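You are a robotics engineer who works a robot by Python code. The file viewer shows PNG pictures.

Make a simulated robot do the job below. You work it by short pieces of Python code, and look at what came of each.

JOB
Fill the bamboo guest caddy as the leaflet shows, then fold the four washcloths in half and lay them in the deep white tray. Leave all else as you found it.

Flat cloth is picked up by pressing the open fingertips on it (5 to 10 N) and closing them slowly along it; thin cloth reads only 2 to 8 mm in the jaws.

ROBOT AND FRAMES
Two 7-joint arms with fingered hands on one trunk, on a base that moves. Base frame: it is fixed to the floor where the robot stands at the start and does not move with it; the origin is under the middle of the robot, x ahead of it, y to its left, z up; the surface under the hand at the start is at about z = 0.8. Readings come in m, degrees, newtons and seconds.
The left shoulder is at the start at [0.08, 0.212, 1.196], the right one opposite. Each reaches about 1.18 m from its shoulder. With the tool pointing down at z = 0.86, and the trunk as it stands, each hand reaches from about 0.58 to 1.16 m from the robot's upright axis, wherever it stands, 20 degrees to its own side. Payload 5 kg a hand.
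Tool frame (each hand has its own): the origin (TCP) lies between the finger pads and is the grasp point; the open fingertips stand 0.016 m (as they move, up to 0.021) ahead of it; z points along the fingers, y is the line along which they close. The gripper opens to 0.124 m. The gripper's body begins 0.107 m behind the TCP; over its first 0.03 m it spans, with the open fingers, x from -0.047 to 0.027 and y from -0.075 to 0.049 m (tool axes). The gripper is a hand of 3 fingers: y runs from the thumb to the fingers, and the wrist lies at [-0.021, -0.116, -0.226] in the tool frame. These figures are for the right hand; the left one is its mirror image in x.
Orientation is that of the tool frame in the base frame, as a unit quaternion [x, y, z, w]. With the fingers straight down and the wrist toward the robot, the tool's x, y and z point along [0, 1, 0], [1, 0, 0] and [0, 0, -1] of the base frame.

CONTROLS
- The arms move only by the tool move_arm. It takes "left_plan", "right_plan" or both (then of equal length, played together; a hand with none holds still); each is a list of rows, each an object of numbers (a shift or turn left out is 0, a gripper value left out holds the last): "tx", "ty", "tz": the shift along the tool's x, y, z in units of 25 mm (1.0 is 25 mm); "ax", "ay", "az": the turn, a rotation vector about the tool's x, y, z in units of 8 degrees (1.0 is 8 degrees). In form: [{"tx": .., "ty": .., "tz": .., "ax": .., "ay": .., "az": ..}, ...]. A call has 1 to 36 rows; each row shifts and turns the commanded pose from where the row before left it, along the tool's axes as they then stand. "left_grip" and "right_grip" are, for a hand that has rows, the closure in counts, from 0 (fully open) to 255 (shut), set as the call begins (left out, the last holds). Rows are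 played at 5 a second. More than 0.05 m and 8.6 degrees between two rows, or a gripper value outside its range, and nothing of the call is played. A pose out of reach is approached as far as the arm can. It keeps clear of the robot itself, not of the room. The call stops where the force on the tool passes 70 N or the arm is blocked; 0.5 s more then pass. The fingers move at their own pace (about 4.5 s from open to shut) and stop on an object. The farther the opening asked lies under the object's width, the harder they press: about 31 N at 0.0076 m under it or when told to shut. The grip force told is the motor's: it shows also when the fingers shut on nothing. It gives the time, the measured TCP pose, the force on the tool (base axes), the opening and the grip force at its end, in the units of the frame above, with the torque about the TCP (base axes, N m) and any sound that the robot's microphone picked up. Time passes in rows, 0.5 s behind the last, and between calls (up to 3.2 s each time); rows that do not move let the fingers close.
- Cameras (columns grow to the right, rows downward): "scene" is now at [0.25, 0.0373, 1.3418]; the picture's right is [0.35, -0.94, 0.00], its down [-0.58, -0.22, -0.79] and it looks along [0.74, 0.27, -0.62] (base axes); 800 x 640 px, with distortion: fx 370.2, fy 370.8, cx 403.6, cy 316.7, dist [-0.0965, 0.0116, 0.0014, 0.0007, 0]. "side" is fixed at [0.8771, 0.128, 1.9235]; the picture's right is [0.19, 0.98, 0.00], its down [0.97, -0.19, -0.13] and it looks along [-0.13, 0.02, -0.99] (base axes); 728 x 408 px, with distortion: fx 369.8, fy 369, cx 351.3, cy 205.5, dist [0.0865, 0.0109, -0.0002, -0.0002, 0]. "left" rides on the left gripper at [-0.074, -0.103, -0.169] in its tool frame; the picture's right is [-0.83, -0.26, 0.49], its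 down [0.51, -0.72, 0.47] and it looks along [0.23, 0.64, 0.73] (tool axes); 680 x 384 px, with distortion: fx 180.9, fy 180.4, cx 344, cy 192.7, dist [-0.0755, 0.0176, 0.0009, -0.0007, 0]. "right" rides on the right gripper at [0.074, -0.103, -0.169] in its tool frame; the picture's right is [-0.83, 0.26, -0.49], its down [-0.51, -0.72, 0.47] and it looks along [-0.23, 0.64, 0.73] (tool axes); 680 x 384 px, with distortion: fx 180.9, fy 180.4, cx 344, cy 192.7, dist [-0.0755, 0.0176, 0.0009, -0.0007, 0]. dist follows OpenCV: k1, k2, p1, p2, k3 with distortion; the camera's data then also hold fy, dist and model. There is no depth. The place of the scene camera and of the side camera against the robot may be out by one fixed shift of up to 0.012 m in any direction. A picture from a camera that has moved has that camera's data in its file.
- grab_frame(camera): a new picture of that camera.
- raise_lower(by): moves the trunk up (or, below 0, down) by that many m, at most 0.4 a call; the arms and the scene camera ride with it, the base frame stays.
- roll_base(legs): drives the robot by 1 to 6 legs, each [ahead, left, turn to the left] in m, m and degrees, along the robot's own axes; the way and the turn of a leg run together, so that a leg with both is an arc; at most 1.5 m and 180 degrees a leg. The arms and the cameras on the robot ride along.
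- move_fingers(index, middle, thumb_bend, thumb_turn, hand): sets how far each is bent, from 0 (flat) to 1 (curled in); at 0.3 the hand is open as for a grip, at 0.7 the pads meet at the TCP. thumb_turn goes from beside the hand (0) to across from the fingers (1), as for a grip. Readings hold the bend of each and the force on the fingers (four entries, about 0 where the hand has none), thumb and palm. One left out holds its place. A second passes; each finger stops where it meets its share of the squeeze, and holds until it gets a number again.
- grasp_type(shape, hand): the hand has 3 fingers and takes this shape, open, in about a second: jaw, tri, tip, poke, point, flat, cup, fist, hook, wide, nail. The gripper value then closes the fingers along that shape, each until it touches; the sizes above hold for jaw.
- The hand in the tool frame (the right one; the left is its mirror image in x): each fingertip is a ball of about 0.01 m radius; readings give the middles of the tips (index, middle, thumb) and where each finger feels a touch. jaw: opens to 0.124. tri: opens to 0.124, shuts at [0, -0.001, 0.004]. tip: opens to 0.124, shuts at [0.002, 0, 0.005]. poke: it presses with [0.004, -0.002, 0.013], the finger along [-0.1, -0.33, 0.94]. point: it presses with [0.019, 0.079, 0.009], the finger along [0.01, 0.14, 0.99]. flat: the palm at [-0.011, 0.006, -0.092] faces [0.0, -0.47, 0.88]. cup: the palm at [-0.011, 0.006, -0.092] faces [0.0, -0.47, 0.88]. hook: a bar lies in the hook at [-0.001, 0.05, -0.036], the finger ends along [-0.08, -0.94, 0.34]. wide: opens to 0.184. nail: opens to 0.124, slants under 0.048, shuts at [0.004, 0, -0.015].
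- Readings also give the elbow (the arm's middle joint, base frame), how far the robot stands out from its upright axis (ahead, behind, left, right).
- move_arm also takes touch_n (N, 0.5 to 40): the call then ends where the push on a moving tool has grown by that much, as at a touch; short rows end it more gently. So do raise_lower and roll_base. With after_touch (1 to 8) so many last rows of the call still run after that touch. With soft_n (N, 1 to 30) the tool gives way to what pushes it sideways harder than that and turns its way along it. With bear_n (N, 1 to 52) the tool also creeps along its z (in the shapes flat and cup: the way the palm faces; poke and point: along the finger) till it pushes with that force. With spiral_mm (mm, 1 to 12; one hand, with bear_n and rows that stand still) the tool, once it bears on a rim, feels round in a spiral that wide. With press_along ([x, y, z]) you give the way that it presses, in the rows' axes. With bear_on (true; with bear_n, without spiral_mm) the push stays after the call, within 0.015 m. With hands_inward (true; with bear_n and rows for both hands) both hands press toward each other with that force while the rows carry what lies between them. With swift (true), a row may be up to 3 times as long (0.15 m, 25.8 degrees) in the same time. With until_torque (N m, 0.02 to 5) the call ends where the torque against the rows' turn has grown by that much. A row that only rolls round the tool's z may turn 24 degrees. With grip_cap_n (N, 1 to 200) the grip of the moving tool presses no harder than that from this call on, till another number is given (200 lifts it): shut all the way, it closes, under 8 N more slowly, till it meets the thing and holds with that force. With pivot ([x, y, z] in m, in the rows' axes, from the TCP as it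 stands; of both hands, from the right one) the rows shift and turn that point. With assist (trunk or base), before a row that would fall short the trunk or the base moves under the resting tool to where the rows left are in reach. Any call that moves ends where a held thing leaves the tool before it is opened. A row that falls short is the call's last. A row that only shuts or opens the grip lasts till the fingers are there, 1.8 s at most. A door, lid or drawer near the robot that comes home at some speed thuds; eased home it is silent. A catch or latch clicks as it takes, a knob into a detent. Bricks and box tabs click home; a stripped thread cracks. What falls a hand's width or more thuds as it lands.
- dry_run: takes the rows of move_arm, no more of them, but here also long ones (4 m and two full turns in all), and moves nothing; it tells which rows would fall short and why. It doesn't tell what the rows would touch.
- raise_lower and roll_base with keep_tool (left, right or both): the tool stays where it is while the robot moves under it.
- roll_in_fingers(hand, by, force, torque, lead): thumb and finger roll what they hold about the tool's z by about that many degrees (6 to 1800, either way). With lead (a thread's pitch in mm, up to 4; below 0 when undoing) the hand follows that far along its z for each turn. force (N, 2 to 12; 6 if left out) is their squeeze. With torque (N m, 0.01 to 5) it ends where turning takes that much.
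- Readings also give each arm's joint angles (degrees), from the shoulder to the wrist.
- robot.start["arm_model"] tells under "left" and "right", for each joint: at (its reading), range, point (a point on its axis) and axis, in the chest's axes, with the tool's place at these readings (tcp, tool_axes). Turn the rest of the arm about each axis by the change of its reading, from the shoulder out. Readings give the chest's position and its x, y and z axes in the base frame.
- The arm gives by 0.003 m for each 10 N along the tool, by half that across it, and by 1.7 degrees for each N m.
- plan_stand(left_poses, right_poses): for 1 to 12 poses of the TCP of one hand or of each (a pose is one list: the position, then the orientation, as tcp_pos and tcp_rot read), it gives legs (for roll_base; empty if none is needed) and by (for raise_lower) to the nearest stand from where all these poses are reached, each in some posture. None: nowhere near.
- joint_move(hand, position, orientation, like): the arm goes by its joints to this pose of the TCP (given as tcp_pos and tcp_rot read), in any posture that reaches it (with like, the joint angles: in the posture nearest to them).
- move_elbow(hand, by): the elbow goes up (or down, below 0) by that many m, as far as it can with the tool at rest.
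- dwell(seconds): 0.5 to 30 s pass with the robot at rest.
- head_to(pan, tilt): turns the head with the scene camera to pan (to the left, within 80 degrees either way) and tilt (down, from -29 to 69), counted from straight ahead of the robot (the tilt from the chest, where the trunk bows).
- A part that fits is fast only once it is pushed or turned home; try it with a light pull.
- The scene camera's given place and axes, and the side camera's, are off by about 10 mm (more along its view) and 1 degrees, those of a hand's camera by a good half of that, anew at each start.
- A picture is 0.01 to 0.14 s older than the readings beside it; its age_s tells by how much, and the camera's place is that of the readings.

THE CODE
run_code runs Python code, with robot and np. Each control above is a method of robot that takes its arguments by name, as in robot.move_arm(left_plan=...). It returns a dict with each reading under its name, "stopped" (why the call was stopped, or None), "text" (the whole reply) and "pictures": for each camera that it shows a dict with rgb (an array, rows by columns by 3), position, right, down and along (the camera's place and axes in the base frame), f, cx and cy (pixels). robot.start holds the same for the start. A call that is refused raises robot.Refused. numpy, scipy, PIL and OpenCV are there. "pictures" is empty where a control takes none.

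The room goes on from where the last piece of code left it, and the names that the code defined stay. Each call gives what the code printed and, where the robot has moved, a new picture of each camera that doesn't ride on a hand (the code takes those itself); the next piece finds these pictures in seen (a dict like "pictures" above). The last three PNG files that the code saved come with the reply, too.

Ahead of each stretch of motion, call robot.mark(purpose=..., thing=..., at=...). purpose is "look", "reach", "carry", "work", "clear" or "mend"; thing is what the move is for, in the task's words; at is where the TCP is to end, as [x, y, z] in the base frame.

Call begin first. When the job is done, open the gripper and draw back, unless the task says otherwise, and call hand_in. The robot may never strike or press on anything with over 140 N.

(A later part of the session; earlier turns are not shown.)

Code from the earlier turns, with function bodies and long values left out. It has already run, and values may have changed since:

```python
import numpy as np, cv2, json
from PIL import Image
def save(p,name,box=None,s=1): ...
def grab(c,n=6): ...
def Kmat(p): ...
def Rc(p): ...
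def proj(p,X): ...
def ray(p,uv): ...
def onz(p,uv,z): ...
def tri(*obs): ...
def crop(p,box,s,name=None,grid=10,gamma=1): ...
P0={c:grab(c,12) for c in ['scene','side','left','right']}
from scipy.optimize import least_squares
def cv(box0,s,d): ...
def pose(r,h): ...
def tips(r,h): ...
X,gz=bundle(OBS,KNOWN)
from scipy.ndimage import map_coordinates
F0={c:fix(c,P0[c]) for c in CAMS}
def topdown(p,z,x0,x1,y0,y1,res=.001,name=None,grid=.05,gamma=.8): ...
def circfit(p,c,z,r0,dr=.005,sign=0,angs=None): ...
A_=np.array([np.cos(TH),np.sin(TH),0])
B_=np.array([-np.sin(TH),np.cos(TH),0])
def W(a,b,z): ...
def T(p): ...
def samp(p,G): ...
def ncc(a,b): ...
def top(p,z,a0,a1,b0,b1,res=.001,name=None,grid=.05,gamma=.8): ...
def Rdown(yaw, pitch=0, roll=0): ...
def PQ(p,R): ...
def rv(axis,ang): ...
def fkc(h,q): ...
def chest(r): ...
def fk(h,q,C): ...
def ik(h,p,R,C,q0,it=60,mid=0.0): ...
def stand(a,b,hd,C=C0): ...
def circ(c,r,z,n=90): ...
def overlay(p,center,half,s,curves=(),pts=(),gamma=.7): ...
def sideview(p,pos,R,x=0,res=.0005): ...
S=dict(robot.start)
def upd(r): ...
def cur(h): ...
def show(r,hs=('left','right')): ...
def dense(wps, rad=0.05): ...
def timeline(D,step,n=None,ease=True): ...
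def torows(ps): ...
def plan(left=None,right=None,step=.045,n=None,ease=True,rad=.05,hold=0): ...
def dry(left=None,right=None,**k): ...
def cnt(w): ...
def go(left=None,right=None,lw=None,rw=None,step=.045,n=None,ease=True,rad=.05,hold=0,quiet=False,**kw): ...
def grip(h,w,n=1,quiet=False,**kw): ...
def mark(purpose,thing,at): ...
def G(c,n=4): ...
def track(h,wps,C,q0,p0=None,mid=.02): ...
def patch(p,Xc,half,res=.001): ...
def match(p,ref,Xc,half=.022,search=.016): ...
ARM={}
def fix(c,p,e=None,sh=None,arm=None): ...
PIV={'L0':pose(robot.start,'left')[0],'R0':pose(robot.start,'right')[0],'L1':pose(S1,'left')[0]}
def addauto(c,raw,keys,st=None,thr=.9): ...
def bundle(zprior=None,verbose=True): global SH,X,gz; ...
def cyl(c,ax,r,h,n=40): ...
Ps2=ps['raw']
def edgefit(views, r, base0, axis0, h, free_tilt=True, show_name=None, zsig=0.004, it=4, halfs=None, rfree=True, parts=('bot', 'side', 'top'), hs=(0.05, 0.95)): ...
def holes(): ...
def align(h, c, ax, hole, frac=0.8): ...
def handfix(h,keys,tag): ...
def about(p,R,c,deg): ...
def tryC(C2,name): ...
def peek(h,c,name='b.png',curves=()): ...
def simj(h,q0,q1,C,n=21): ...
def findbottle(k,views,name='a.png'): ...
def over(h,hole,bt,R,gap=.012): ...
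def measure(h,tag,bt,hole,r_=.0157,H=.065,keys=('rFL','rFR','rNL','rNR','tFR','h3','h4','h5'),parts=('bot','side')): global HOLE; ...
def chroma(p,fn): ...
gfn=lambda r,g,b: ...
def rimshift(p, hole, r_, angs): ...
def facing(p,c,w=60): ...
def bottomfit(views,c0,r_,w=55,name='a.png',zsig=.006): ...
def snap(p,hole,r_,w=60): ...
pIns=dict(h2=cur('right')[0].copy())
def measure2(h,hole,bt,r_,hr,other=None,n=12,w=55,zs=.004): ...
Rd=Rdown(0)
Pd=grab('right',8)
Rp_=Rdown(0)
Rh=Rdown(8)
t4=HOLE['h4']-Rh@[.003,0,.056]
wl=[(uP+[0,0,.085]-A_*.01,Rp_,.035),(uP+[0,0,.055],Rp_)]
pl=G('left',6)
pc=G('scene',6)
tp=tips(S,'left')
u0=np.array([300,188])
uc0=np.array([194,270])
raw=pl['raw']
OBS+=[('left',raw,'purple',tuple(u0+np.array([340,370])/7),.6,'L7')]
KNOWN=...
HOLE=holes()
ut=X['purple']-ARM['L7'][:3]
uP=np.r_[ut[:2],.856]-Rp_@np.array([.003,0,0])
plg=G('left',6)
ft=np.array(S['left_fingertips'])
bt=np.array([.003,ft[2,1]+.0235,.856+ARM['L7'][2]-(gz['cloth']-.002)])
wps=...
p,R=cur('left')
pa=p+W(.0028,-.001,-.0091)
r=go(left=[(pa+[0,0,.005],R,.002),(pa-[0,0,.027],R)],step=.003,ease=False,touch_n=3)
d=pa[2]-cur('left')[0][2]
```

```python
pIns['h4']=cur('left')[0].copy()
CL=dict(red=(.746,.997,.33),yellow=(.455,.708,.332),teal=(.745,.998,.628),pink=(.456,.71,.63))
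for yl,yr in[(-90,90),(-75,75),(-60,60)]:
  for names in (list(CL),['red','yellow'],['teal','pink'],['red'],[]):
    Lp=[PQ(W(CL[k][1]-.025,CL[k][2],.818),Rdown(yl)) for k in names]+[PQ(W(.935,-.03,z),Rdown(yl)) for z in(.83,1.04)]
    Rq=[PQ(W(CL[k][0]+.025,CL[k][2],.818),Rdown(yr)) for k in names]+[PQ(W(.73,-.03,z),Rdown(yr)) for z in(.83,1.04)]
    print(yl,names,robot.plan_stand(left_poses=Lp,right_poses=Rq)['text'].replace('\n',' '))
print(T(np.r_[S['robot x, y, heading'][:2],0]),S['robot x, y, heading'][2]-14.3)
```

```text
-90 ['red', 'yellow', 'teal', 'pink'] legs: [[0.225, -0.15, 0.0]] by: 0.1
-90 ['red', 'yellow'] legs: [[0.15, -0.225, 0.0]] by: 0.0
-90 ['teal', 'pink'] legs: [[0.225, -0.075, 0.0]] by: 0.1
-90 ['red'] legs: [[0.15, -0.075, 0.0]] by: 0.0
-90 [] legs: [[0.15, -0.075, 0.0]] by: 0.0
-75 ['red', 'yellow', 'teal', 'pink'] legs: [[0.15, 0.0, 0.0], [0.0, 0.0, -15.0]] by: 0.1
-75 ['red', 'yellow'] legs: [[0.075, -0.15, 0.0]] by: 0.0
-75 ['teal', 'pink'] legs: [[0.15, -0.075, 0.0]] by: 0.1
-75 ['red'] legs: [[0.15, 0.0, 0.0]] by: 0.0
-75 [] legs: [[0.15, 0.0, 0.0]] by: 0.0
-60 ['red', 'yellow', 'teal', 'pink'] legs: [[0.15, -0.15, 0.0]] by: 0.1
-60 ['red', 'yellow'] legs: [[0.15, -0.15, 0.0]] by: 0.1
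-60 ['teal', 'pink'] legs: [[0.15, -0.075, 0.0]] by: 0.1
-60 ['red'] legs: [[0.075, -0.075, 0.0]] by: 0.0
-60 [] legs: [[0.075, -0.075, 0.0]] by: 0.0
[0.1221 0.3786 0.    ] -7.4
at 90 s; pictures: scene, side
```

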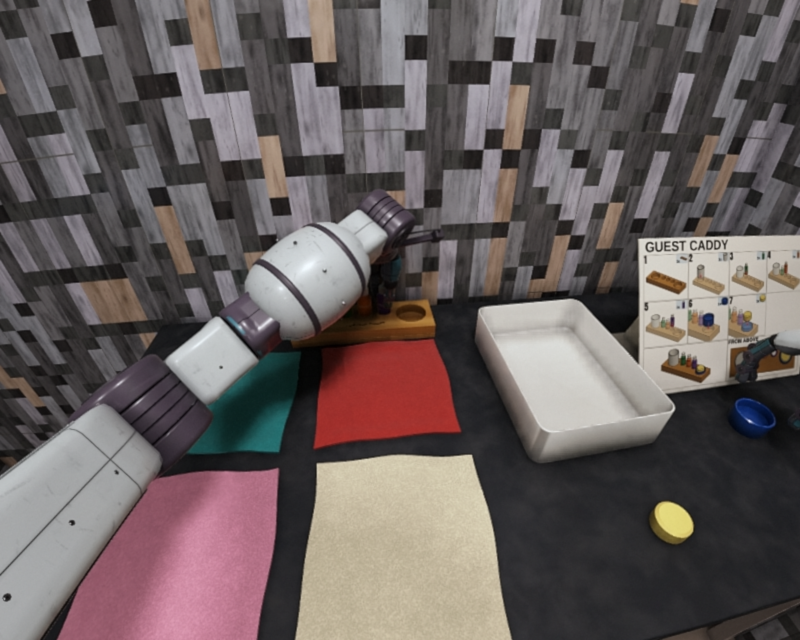

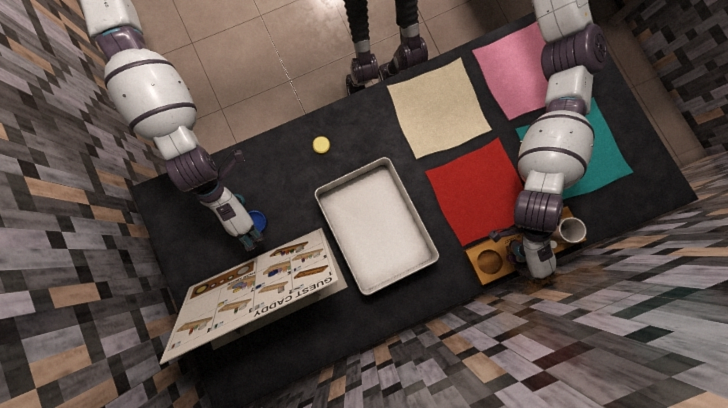

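```python
p,R=cur('left')
wl=[(p-A_*.001+[0,0,.035],R,.01),(p-A_*.008+[0,0,.085],R,.025),(W(.97,.40,.985),Rdown(-15),.06),(W(.88,.60,.97),Rdown(-55))]
dry(left=wl)
mark('clear','purple bottle',wl[-1][0])
r=grip('left',.033)
r=go(left=wl)
pr=G('right',10); pc=G('scene',10); ps=G('side',10); Pr6=pr['raw']; PIV['R6']=cur('right')[0]
print(proj(pr,X['dish']),proj(pr,X['lfBL']),T(X['dish']))
ZT=gz['cloth']-.002
Image.fromarray(np.hstack([overlay(q_,X['dish'],hh,240/hh,[circ(X['dish'],.0345,X['dish'][2],30),circ(X['dish'],.029,ZT,30)],gamma=.5) for q_,hh in((pr,40),(pc,30),(fix('side',Ps2),20))])).save('b.png')
crop(pr,(235,125,365,275),7,'a.png',10,.6)
```

```text
dry 13 rows: every row is in reach
left fingertips at the last pose, as now bent (base frame): [[0.711, 0.779, 0.965], [0.728, 0.797, 0.965], [0.684, 0.814, 0.967]]
t 91.7 stopped: None
left T [1.0828 0.3053 0.867 ] yaw 8.4 z [-0.003  0.003 -1.   ] F [ 0.1 -0.1  0.1] w 0.0336 g 0.0 ff [0.1, 0.0, 0.0, 0.1, 0.0, 0.0] q [ 93  15 -54  70  23 -84  55] elb [0.66 0.62 1.  ]
  > left joints allow a turn about the tool's z of: [100.0, -70.0]
t 94.8 stopped: None
left T [0.8816 0.6004 0.9701] yaw -55.2 z [ 0.002  0.    -1.   ] F [-0.2  0.   0. ] w 0.0339 g 0.0 ff [0.0, 0.0, 0.1, 0.0, 0.0, 0.1] q [ 77  58 -32 104  82 -77 -15] elb [0.49 0.94 1.03]
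  > left joints allow a turn about the tool's z of: [160.0, -170.0]
[331.086  242.1134] [248.4305 145.8572] [ 0.6733 -0.3257  0.8321]
at 95 s; pictures: scene, side, b.png, a.png
```

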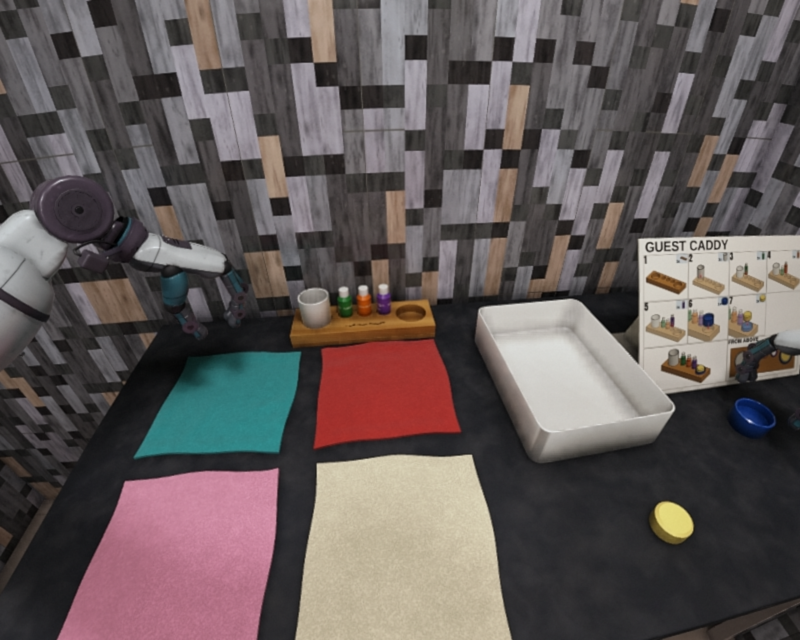

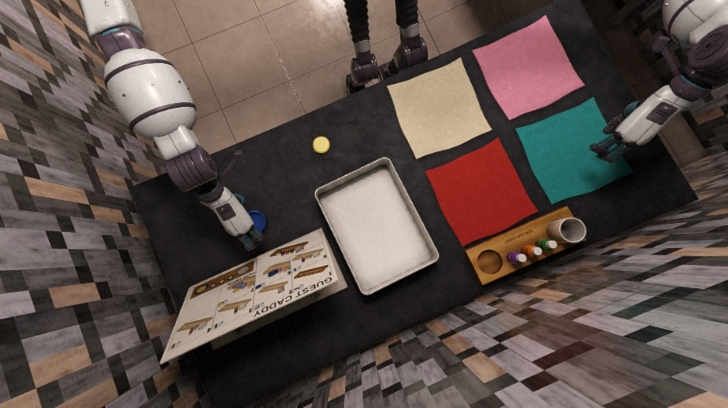

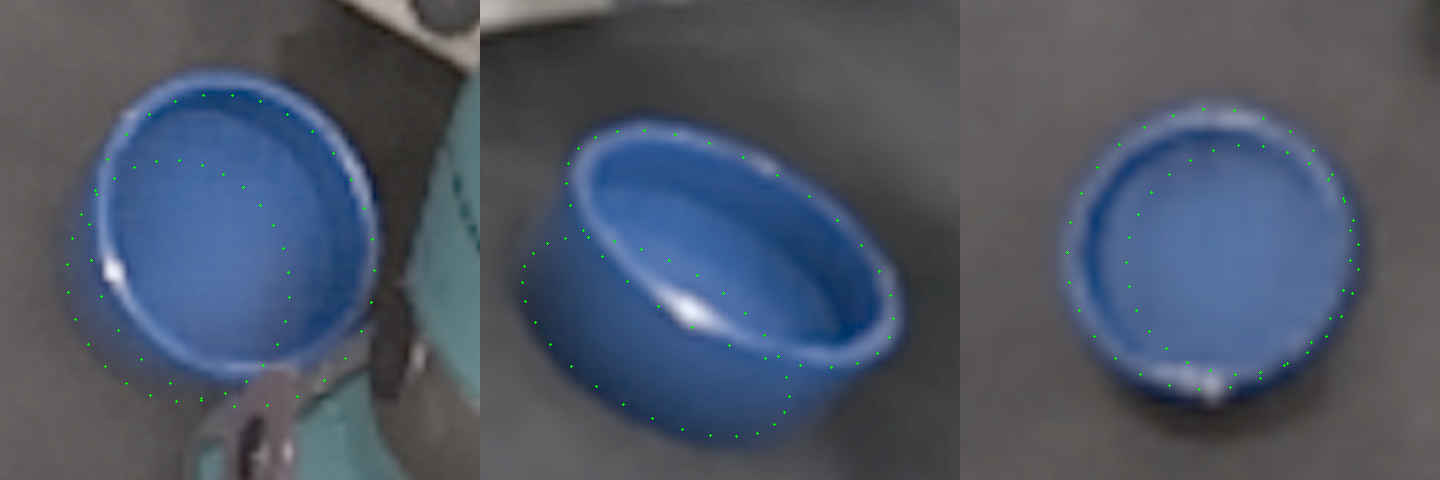

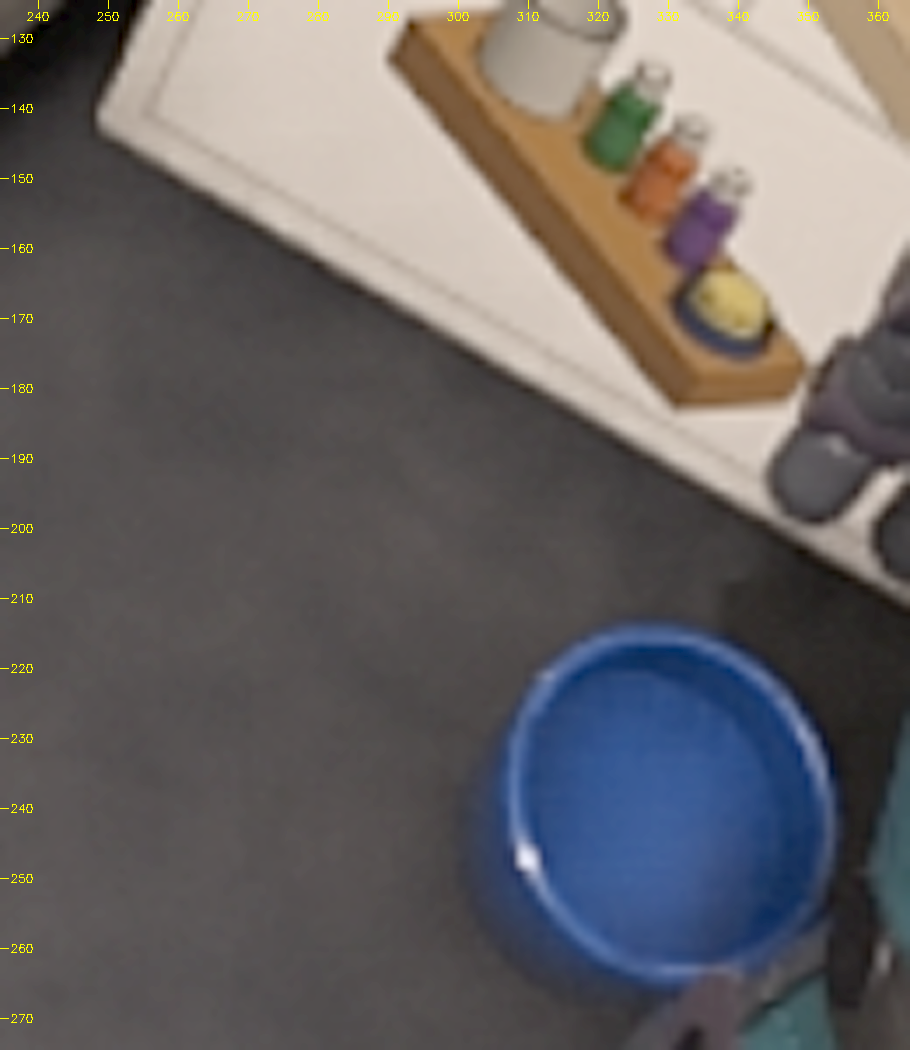

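```python
def ridge(p,c,z,r0,dr=.005):
    c=np.array(c[:2],float); g=p['rgb'].astype(float).sum(-1)
    for it in range(3):
        A=np.radians(np.arange(0,360,6)); rs=np.linspace(r0-dr,r0+dr,41)
        pts=np.stack([c[0]+np.outer(np.cos(A),rs),c[1]+np.outer(np.sin(A),rs),np.full((len(A),len(rs)),z)],-1); uv=proj(p,pts)
        j=map_coordinates(g,[uv[...,1],uv[...,0]],order=3).argmax(1); E=pts[np.arange(len(A)),j,:2]
        s=least_squares(lambda x:np.linalg.norm(E-x[:2],axis=1)-x[2],[*c,r0],loss='soft_l1',f_scale=.0005); c=s.x[:2]; r0=s.x[2]; dr=.004
    return np.r_[c,z],r0
OBS=[o for o in OBS if o[2]!='dish']
for cam,raw,st,c0 in[('right',Pr6,'R6',X['dish']+[.005,.002,0]),('scene',pc['raw'],None,X['dish']),('scene',P0['scene'],None,X['dish']),('side',Ps2,None,X['dish'])]:
    q_=fix(cam,raw); c_,r_=ridge(q_,c0,.834,.0325); print(cam,T(c_),r_); OBS.append((cam,raw,'dish',tuple(proj(q_,c_)),.5,st))
OBS.append(('right',Pr6,'lfBL',(248.3,142.3),.6,'R6'))
tp=tips(S,'right'); KNOWN.append(('right',Pr6,tp[0],(351,192.5),.7,'R6','R6'))
bundle(verbose=False); HOLE=holes(); print(T(ARM['R6'][:3]),T(X['dish']),gz,T(ARM['R3'][:3]))
prw=fix('right',Pr6,arm=(PIV['R6'],ARM['R6'])); print(ridge(prw,X['dish'],X['dish'][2],.0325))
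ZT=gz['cloth']-.002
Image.fromarray(np.hstack([overlay(q_,X['dish'],hh,240/hh,[circ(X['dish'],.035,X['dish'][2]-.001,30),circ(X['dish'],.031,ZT,30)],gamma=.5) for q_,hh in((prw,40),(fix('scene',pc['raw']),30),(F0['scene'],30))])).save('b.png')
```

```text
right [ 0.6777 -0.324   0.834 ] 0.03270768265965963
scene [ 0.6727 -0.3262  0.834 ] 0.03201730293780936
scene [ 0.6735 -0.326   0.834 ] 0.03212095677697573
side [ 0.6723 -0.3261  0.834 ] 0.031739493106963154
[-0.003  -0.0021 -0.0019] [ 0.6732 -0.3251  0.8353] {'bottle': np.float64(0.8879474418396567), 'caddy': np.float64(0.8310759299858126), 'cloth': np.float64(0.8029231418401477)} [-0.0013 -0.0024 -0.0027]
(array([ 0.7327, -0.1487,  0.8353]), np.float64(0.03224330157688172))
at 95 s; pictures: b.png
```

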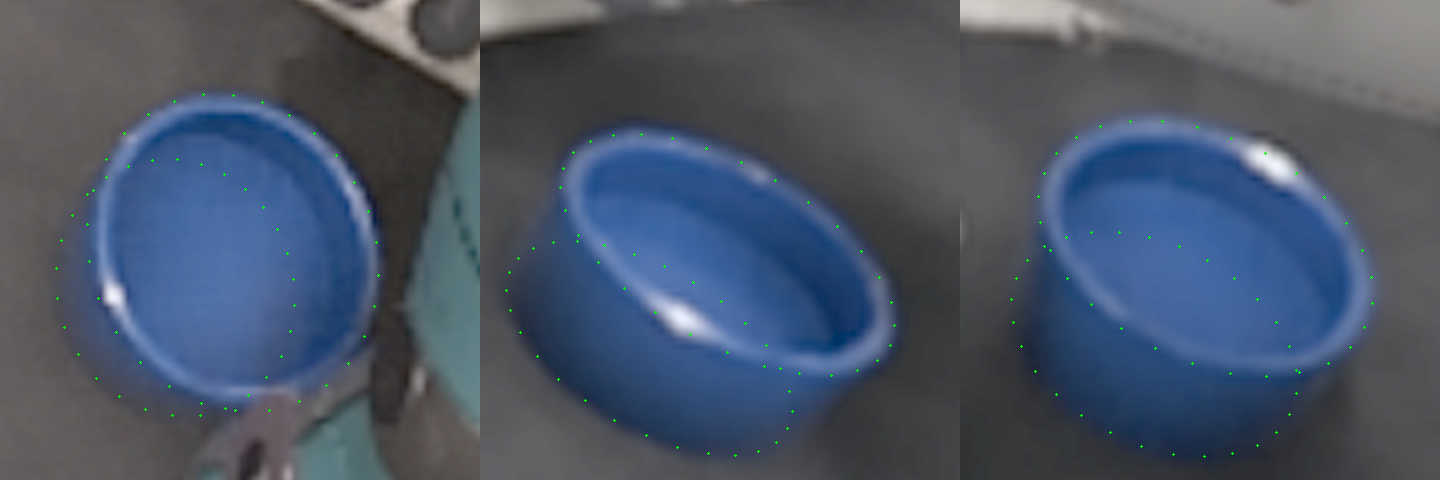

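```python
dt=X['dish']-ARM['R6'][:3]
dP=np.r_[dt[:2],.8365]-Rd@np.array([-.003,-.0005,0]); print(T(dP))
r=go(right=[(dP+[0,0,.03],Rd,.01),(dP,Rd)],step=.018)
if not r['stopped'] and np.linalg.norm(S['right_force'])<2:
    r=grip('right',0,n=2,grip_cap_n=10)
print(S['right_fingertips'])
prg=G('right',6); pc=G('scene',6); p,R=cur('right')
Image.fromarray(np.hstack([overlay(q_,p+[0,0,-.01],hh,330/hh,gamma=.55) for q_,hh in((prg,55),(pc,44))])).save('a.png')
```

```text
[ 0.6766 -0.32    0.8365]
t 96.0 stopped: None
right T [ 0.6767 -0.3201  0.8359] yaw 0.1 z [-0.003 -0.002 -1.   ] F [ 0.1 -0.   0.2] w 0.0882 g 0.0 ff [0.0, 0.0, 0.1, 0.1, 0.1, 0.0] q [ 79  91 -66 100  86 -36   3] elb [ 0.14 -0.32  1.19]
  > right joints allow a turn about the tool's z of: [160.0, -170.0]
t 97.9 stopped: None
right T [ 0.6769 -0.3201  0.8362] yaw 0.1 z [-0.003 -0.002 -1.   ] F [ 0.4 -0.1  0.2] w 0.0594 g 9.8 ff [5.4, 3.6, 0.0, 0.0, 9.3, 0.0] q [ 79  91 -66 100  85 -36   3] elb [ 0.14 -0.32  1.19]
  > right joints allow a turn about the tool's z of: [160.0, -170.0]
[[0.0093, 0.0391, 0.0057], [-0.0157, 0.0383, 0.005], [0.0002, -0.0421, 0.0039]]
at 98 s; pictures: scene, side, a.png
```

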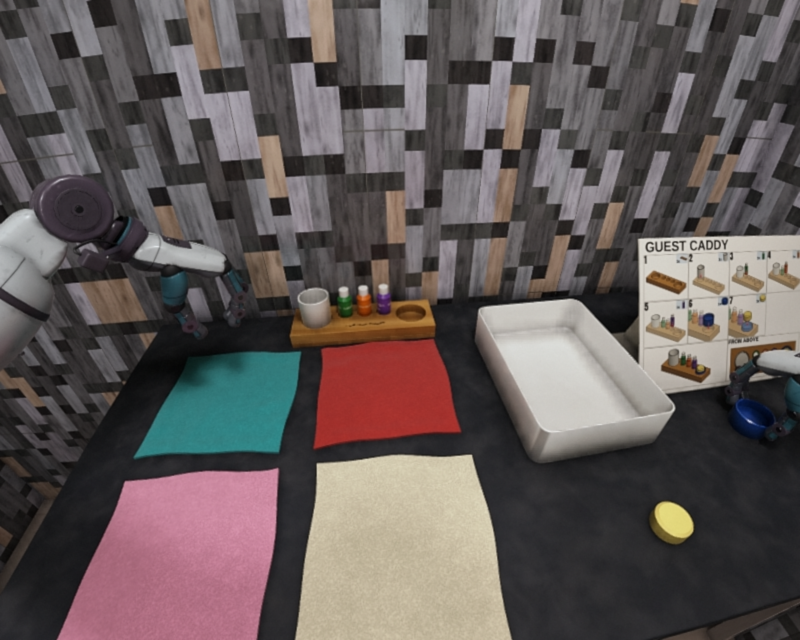

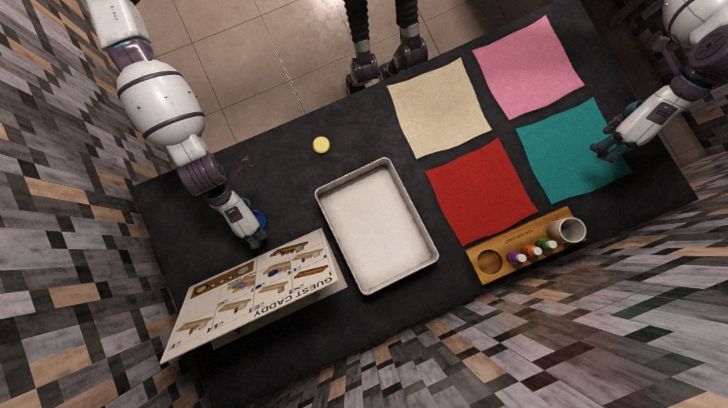

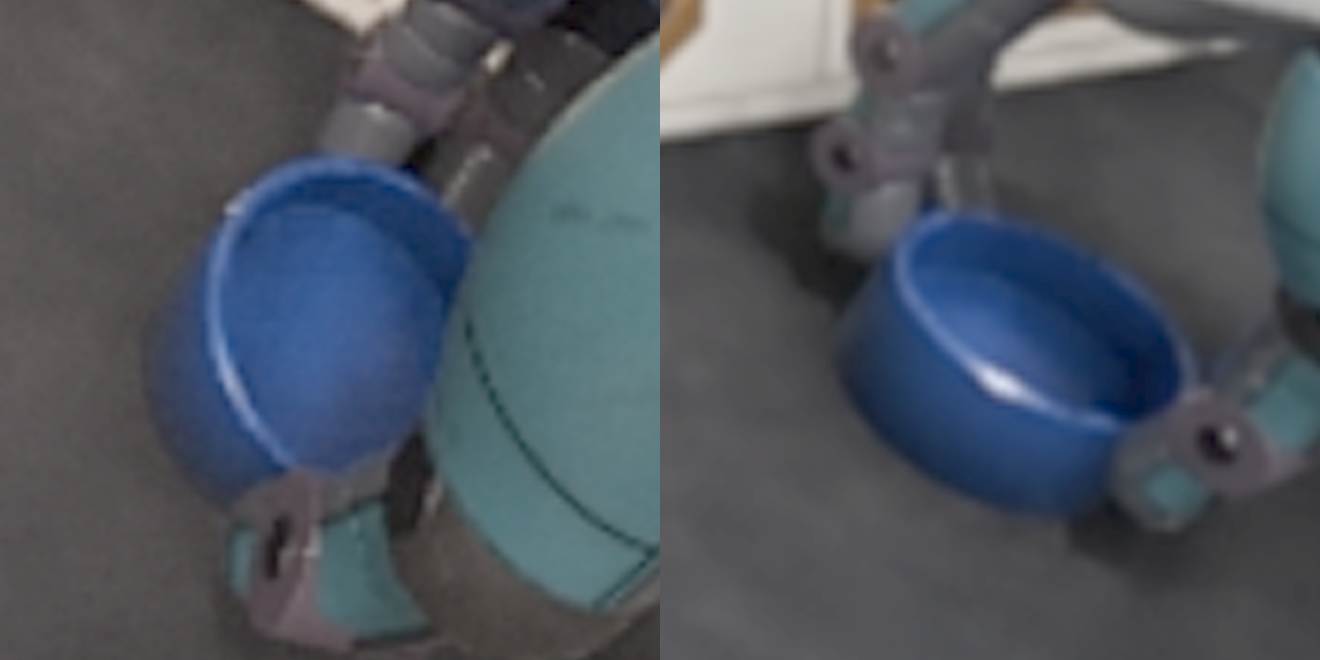

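```python
p,R=cur('right'); bt=np.array([-.003,-.0007,.0365])
Rh=Rdown(-12); tgt=over('right','h5',bt,Rh,.010)+W(0,.0015,0)
wps=[(p+[0,0,.115],R,.06),(W(.70,-.08,.965),Rdown(-4),.12),(tgt+[0,0,.075]-A_*.06-B_*.05,Rh,.07),(tgt+[0,0,.025],Rh,.02),(tgt,Rh)]
dry(right=wps+[(tgt-[0,0,.035],Rh)])
mark('carry','blue soap dish',tgt-[0,0,.03])
r=go(right=wps,step=.04)
print(S['right_fingertips'])
p,R=cur('right'); views=[G('right',10),G('scene',10),G('side',10),G('left',10)]
Image.fromarray(np.hstack([overlay(q_,HOLE['h5']+[0,0,.02],hh,180/hh,[circ(HOLE['h5'],.0353,HOLE['h5'][2],30),circ(p+R@bt,.0345,p[2]-.0025,30)],gamma=.55) for q_ in views for hh in[.07*q_['f']/np.linalg.norm(q_['position']-HOLE['h5'])//1]])).save('b.png')
Image.fromarray(np.hstack([crop(prg,(300,185,390,275),8,None,10,.5),crop(views[0],(300,185,390,275),8,None,10,.5)])).save('c.png')
```

```text
dry 22 rows: every row is in reach
right fingertips at the last pose, as now bent (base frame): [[1.01, 0.518, 0.841], [1.01, 0.493, 0.841], [0.929, 0.506, 0.842]]
t 103.1 stopped: None
right T [1.0669 0.2515 0.8801] yaw -11.7 z [ 0.004  0.005 -1.   ] F [ 0.4 -0.3 -1.5] w 0.0588 g 10.0 ff [5.6, 3.5, 0.0, 0.0, 9.8, 0.1] q [101  18 -68  72  38 -76  55] elb [ 0.6  -0.01  1.05]
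  > right joints allow a turn about the tool's z of: [80.0, -100.0]
[[0.0094, 0.0375, 0.0051], [-0.0161, 0.037, 0.0046], [0.0004, -0.0429, 0.0041]]
at 103 s; pictures: scene, side, b.png, c.png
```

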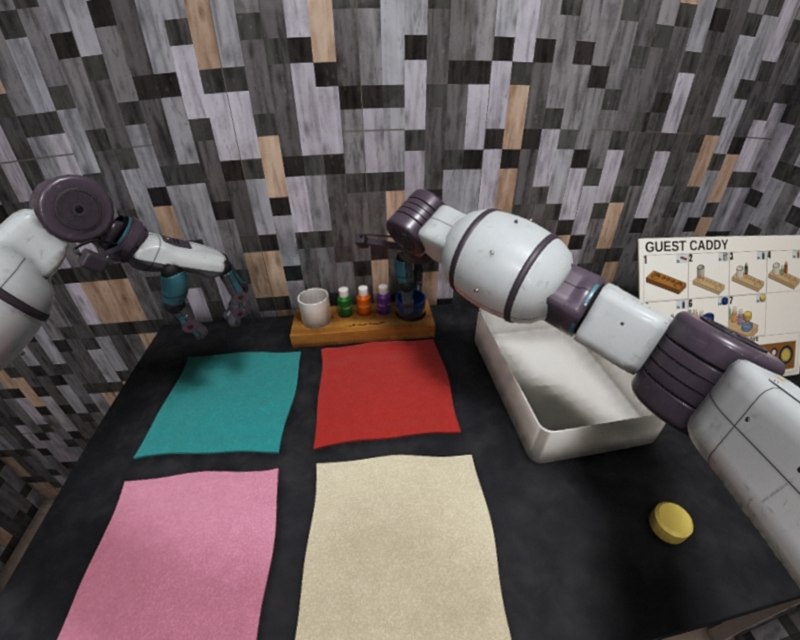

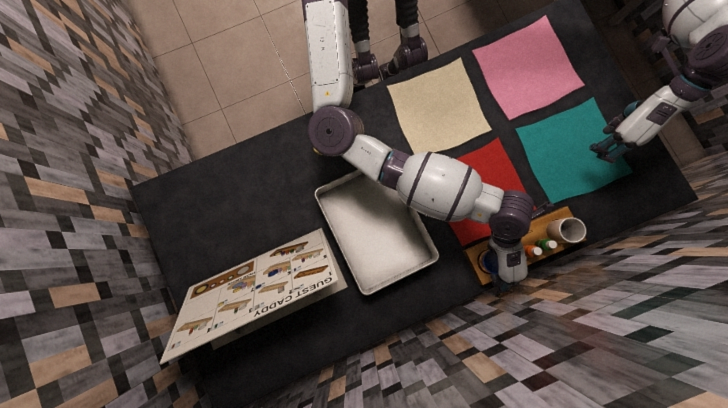

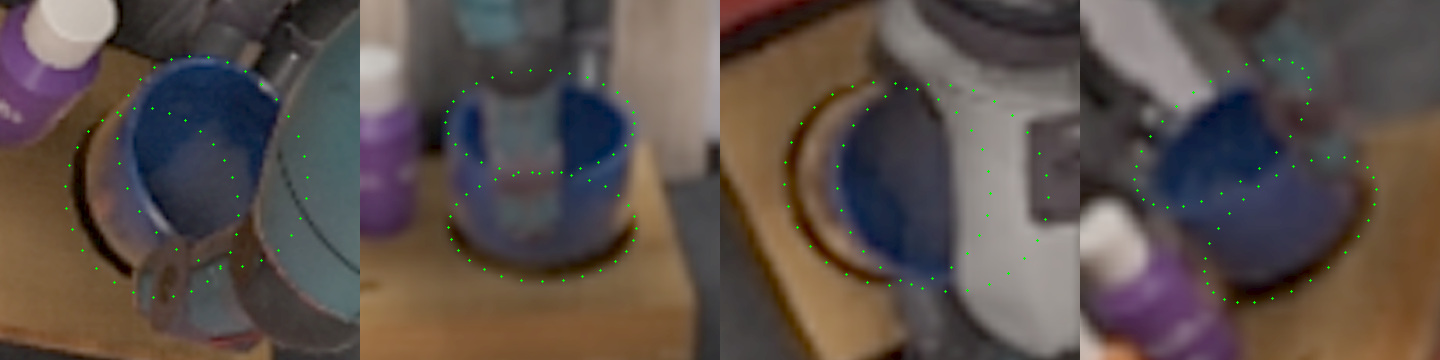

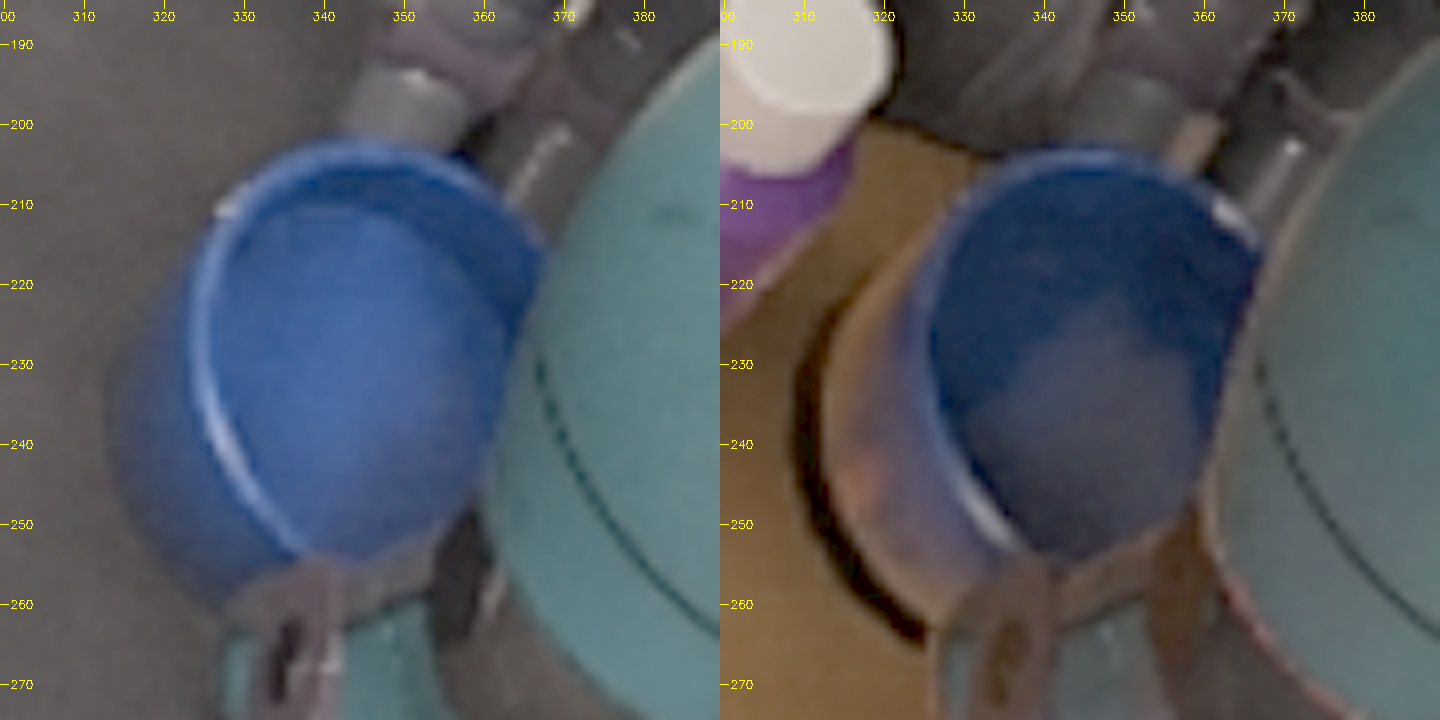

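```python
Vs=[snap(q_,'h5',.0353) for q_ in views]; print([T(a['position']-b['position'])[:2] for a,b in zip(Vs,views)])
for r_ in(.031,.0325,.034):
    x,e=bottomfit(Vs,HOLE['h5']+[0,0,.007],r_,w=65,zsig=.004,name='a.png' if r_==.0325 else None); print(r_,T(x-HOLE['h5']),round(e,2))
print('told',T(p+R@bt-HOLE['h5']))
```

```text
[array([-0.0034,  0.0014]), array([-0.0001, -0.0002]), array([0.0006, 0.0003]), array([-0.0003, -0.002 ])]
0.031 [-0.0016  0.0005  0.0069] 1.4
0.0325 [-0.0006  0.0003  0.0081] 1.0
0.034 [ 0.0004 -0.0003  0.0091] 1.65
told [0.0007 0.001  0.0125]
at 103 s; pictures: a.png
```

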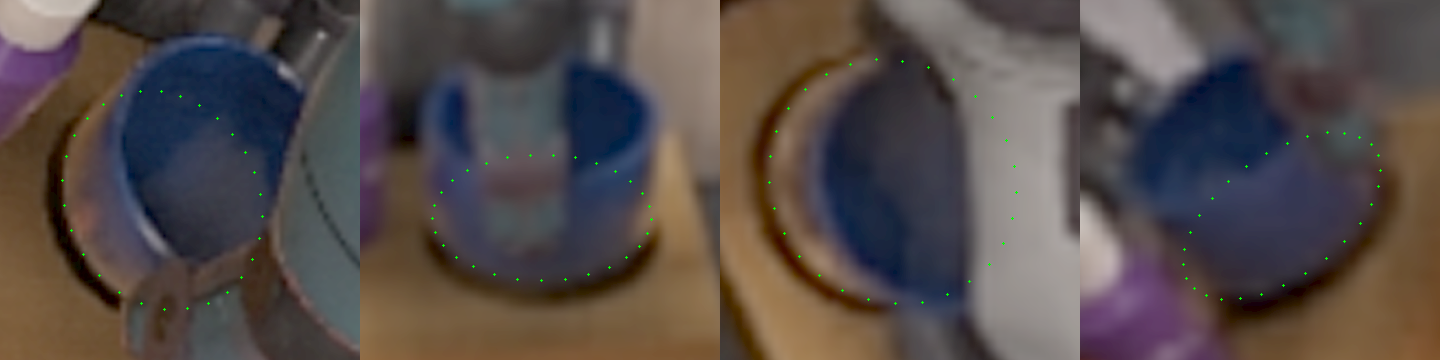

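```python
p,R=cur('right'); pa=p+W(.0004,-.0002,-.0083)
r=go(right=[(pa+[0,0,.004],R,.002),(pa-[0,0,.026],R)],step=.003,ease=False,touch_n=3.5)
d=pa[2]-cur('right')[0][2]; print('depth',d, T(cur('right')[0]-pa),S['right_wrist_torque'])
_=peek('right',HOLE['h5']+[0,0,.01])
```

```text
t 105.9 stopped: stopped in row 11 (right hand): the force on the tool changed by as much as was asked; the commanded pose now lies on the row's line, as far along as the tool got
right T [1.0671 0.252  0.8544] yaw -12.2 z [ 0.009  0.005 -1.   ] F [0.1 0.1 0.4] w 0.0588 g 10.7 ff [8.2, 3.4, 0.1, 0.0, 10.0, 0.0] q [ 99  18 -68  71  36 -74  56] elb [ 0.59 -0.01  1.04]
  > right joints allow a turn about the tool's z of: [80.0, -100.0]
  > stopped in row 11 (right hand): the force on the tool changed by as much as was asked; the commanded pose now lies on the row's line, as far along as the tool got
depth 0.01739999999999997 [-0.0002  0.0008 -0.0174] [0.02, 0.01, 0.03]
at 106 s; pictures: scene, side, b.png
```

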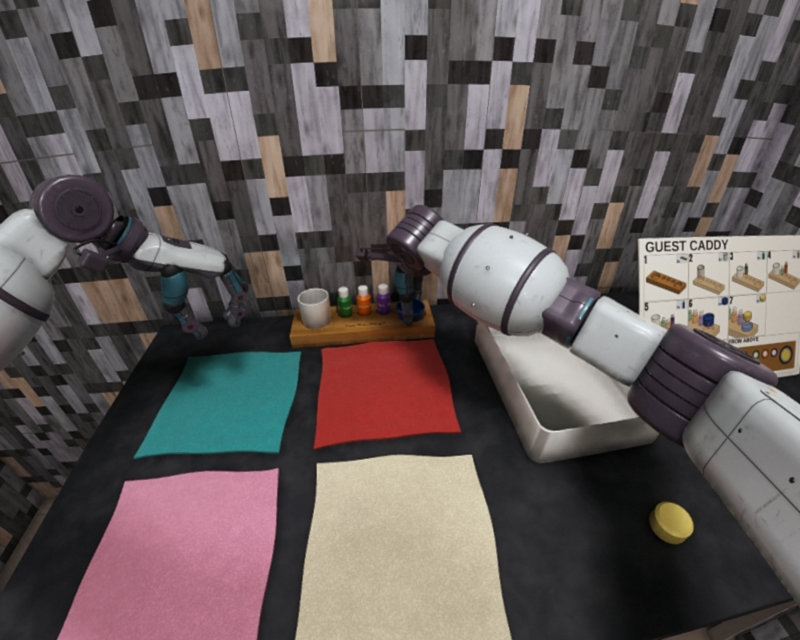

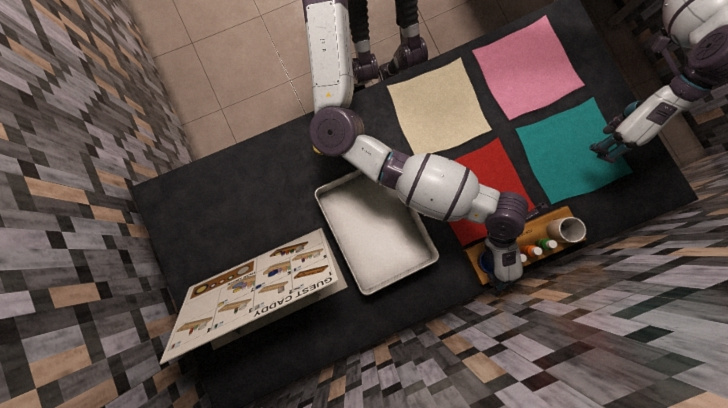

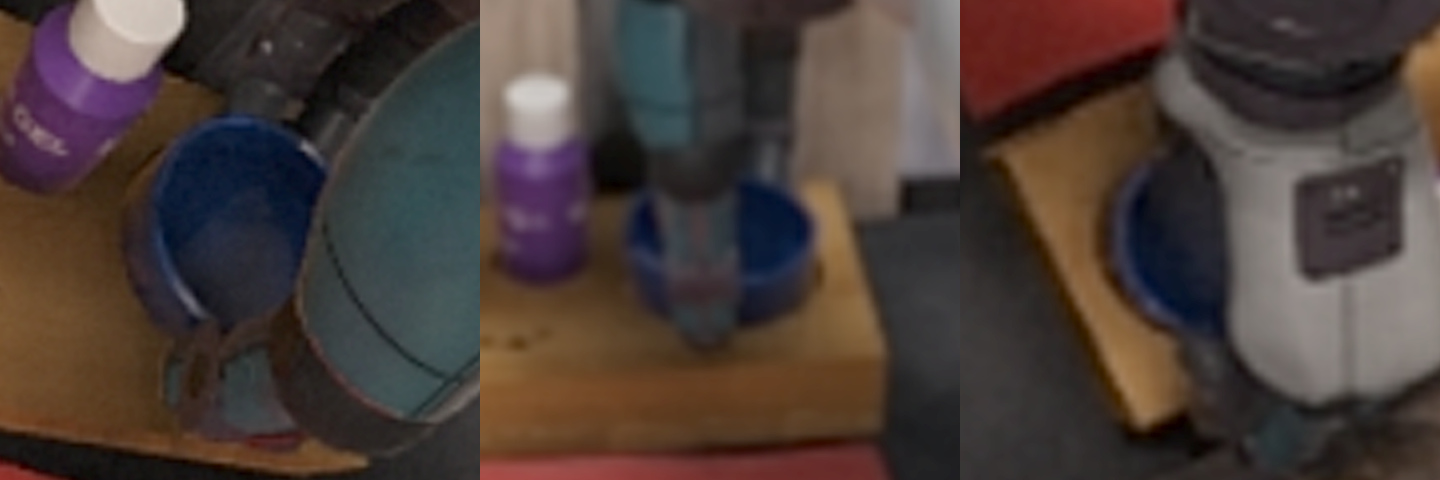

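```python
pIns['h5']=cur('right')[0].copy()
p,R=cur('right')
Rs=Rdown(50); sP=np.r_[X['soap'][:2],.8255]-Rs@np.array([-.003,0,0]); print(T(X['soap']))
wps=[(p-A_*.002+[0,0,.035],R,.012),(p-A_*.03+[0,0,.09],R,.04),(W(.72,.04,.96),Rdown(30),.12),(sP+[0,0,.105],Rs,.04),(sP+[0,0,.045],Rs)]
dry(right=wps+[(sP,Rs)])
mark('clear','blue soap dish',p+[0,0,.08])
r=grip('right',.071)
```

```text
[ 0.5368 -0.0492  0.8246]
dry 20 rows: every row is in reach
right fingertips at the last pose, as now bent (base frame): [[0.539, 0.123, 0.824], [0.561, 0.113, 0.824], [0.512, 0.046, 0.826]]
t 107.3 stopped: None
right T [1.0671 0.2518 0.8546] yaw -12.2 z [ 0.007  0.004 -1.   ] F [0.6 0.2 0.6] w 0.0714 g 0.1 ff [0.0, 0.5, 0.0, 0.0, 0.0, 0.1] q [ 99  18 -68  71  36 -74  56] elb [ 0.59 -0.01  1.04]
  > right joints allow a turn about the tool's z of: [80.0, -100.0]
at 107 s; pictures: scene, side
```

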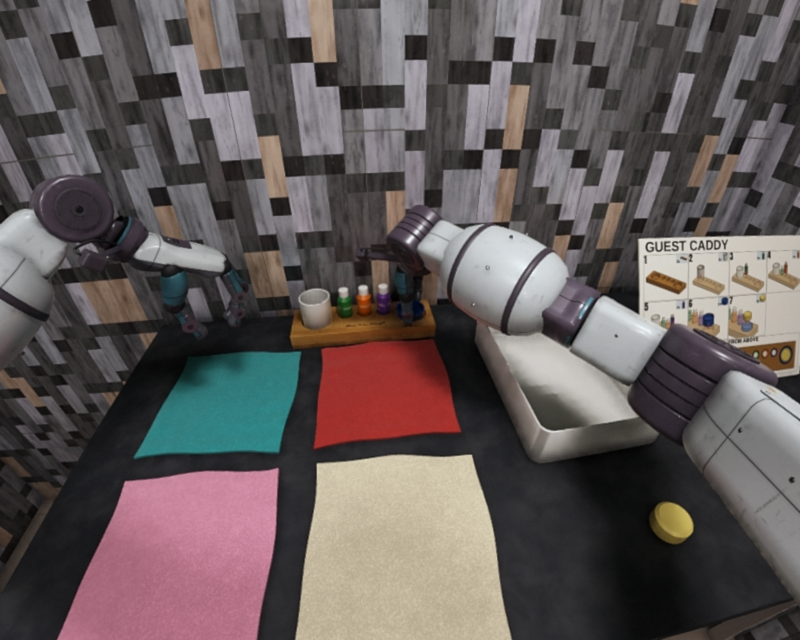

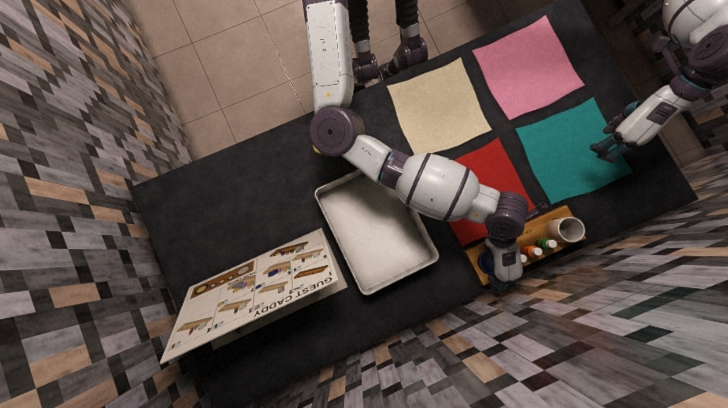

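```python
p,R=cur('right')
r=go(right=[(p-A_*.002+[0,0,.035],R,.012),(p-A_*.012+[0,0,.06],R)],step=.025,ease=False,quiet=True)
mark('reach','yellow soap',sP)
p,R=cur('right')
wps=[(p-A_*.05-B_*.02+[0,0,.035],R,.04),(W(.72,.04,.96),Rdown(30),.12),(sP+[0,0,.105],Rs,.04),(sP+[0,0,.045],Rs)]
r=go(right=wps)
pr=G('right',8); pc=G('scene',12); ps=G('side',12); pl=G('left',8)
ct=W(1.07,.36,.85)
Image.fromarray(np.vstack([crop(pc,(280,275,450,355),8,None,10,.7),crop(ps,(455,195,625,295),8,None,10,.7)])).save('a.png')
print([(k,match(ps,F0['side'],X[k],half=.015,search=.01)[2]) for k in('cNR','cNL','cFR','cFL')])
for k,nm in(('h1','cup'),('h5','dish')):
    for z in ([.888,.892,.896] if k=='h1' else [.842,.846,.85]):
        o=[ridge(q_,HOLE[k],z,.032) for q_ in(pc,ps)]; print(nm,z,[T(a-HOLE[k])[:2] for a,_ in o],[round(b,4) for _,b in o])
print(proj(pr,X['soap']))
Image.fromarray(np.hstack([overlay(q_,X['soap'],hh,330/hh,[circ(X['soap'],.026,X['soap'][2]-.003,30),circ(X['soap'],.026,gz['cloth']-.002,30)],tips(S,'right'),gamma=.6) for q_,hh in((pr,55),(pc,44))])).save('b.png')
```

```text
t 112.4 stopped: None
right T [ 0.5357 -0.05    0.8726] yaw 50.0 z [-0.004  0.    -1.   ] F [ 0.3 -0.2  0.4] w 0.0711 g 0.1 ff [0.0, 0.1, 0.1, 0.1, 0.1, 0.0] q [ 77  99 -66 131 104 -40 -36] elb [ 0.09 -0.31  1.24]
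  > right joints allow a turn about the tool's z of: [40.0, -180.0]
[('cNR', array([ 0.0017, -0.    ])), ('cNL', array([-0.0037, -0.0016])), ('cFR', array([0.0017, 0.0015])), ('cFL', array([-0.0075,  0.0019]))]
cup 0.888 [array([ 0.0051, -0.0008]), array([-0.0029,  0.0012])] [np.float64(0.0324), np.float64(0.0325)]
cup 0.892 [array([-0.0013, -0.0018]), array([-0.0036, -0.001 ])] [np.float64(0.0321), np.float64(0.0324)]
cup 0.896 [array([-0.0076, -0.0029]), array([-0.0043, -0.0032])] [np.float64(0.0318), np.float64(0.0323)]
dish 0.842 [array([ 0.008 , -0.0003]), array([-0.0009,  0.0062])] [np.float64(0.0345), np.float64(0.0353)]
dish 0.846 [array([0.0023, 0.0006]), array([-0.0014,  0.0049])] [np.float64(0.0342), np.float64(0.0351)]
dish 0.85 [array([-0.0035,  0.0014]), array([-0.0021,  0.0036])] [np.float64(0.034), np.float64(0.035)]
[331.3024 239.2565]
at 112 s; pictures: scene, side, a.png, b.png
```

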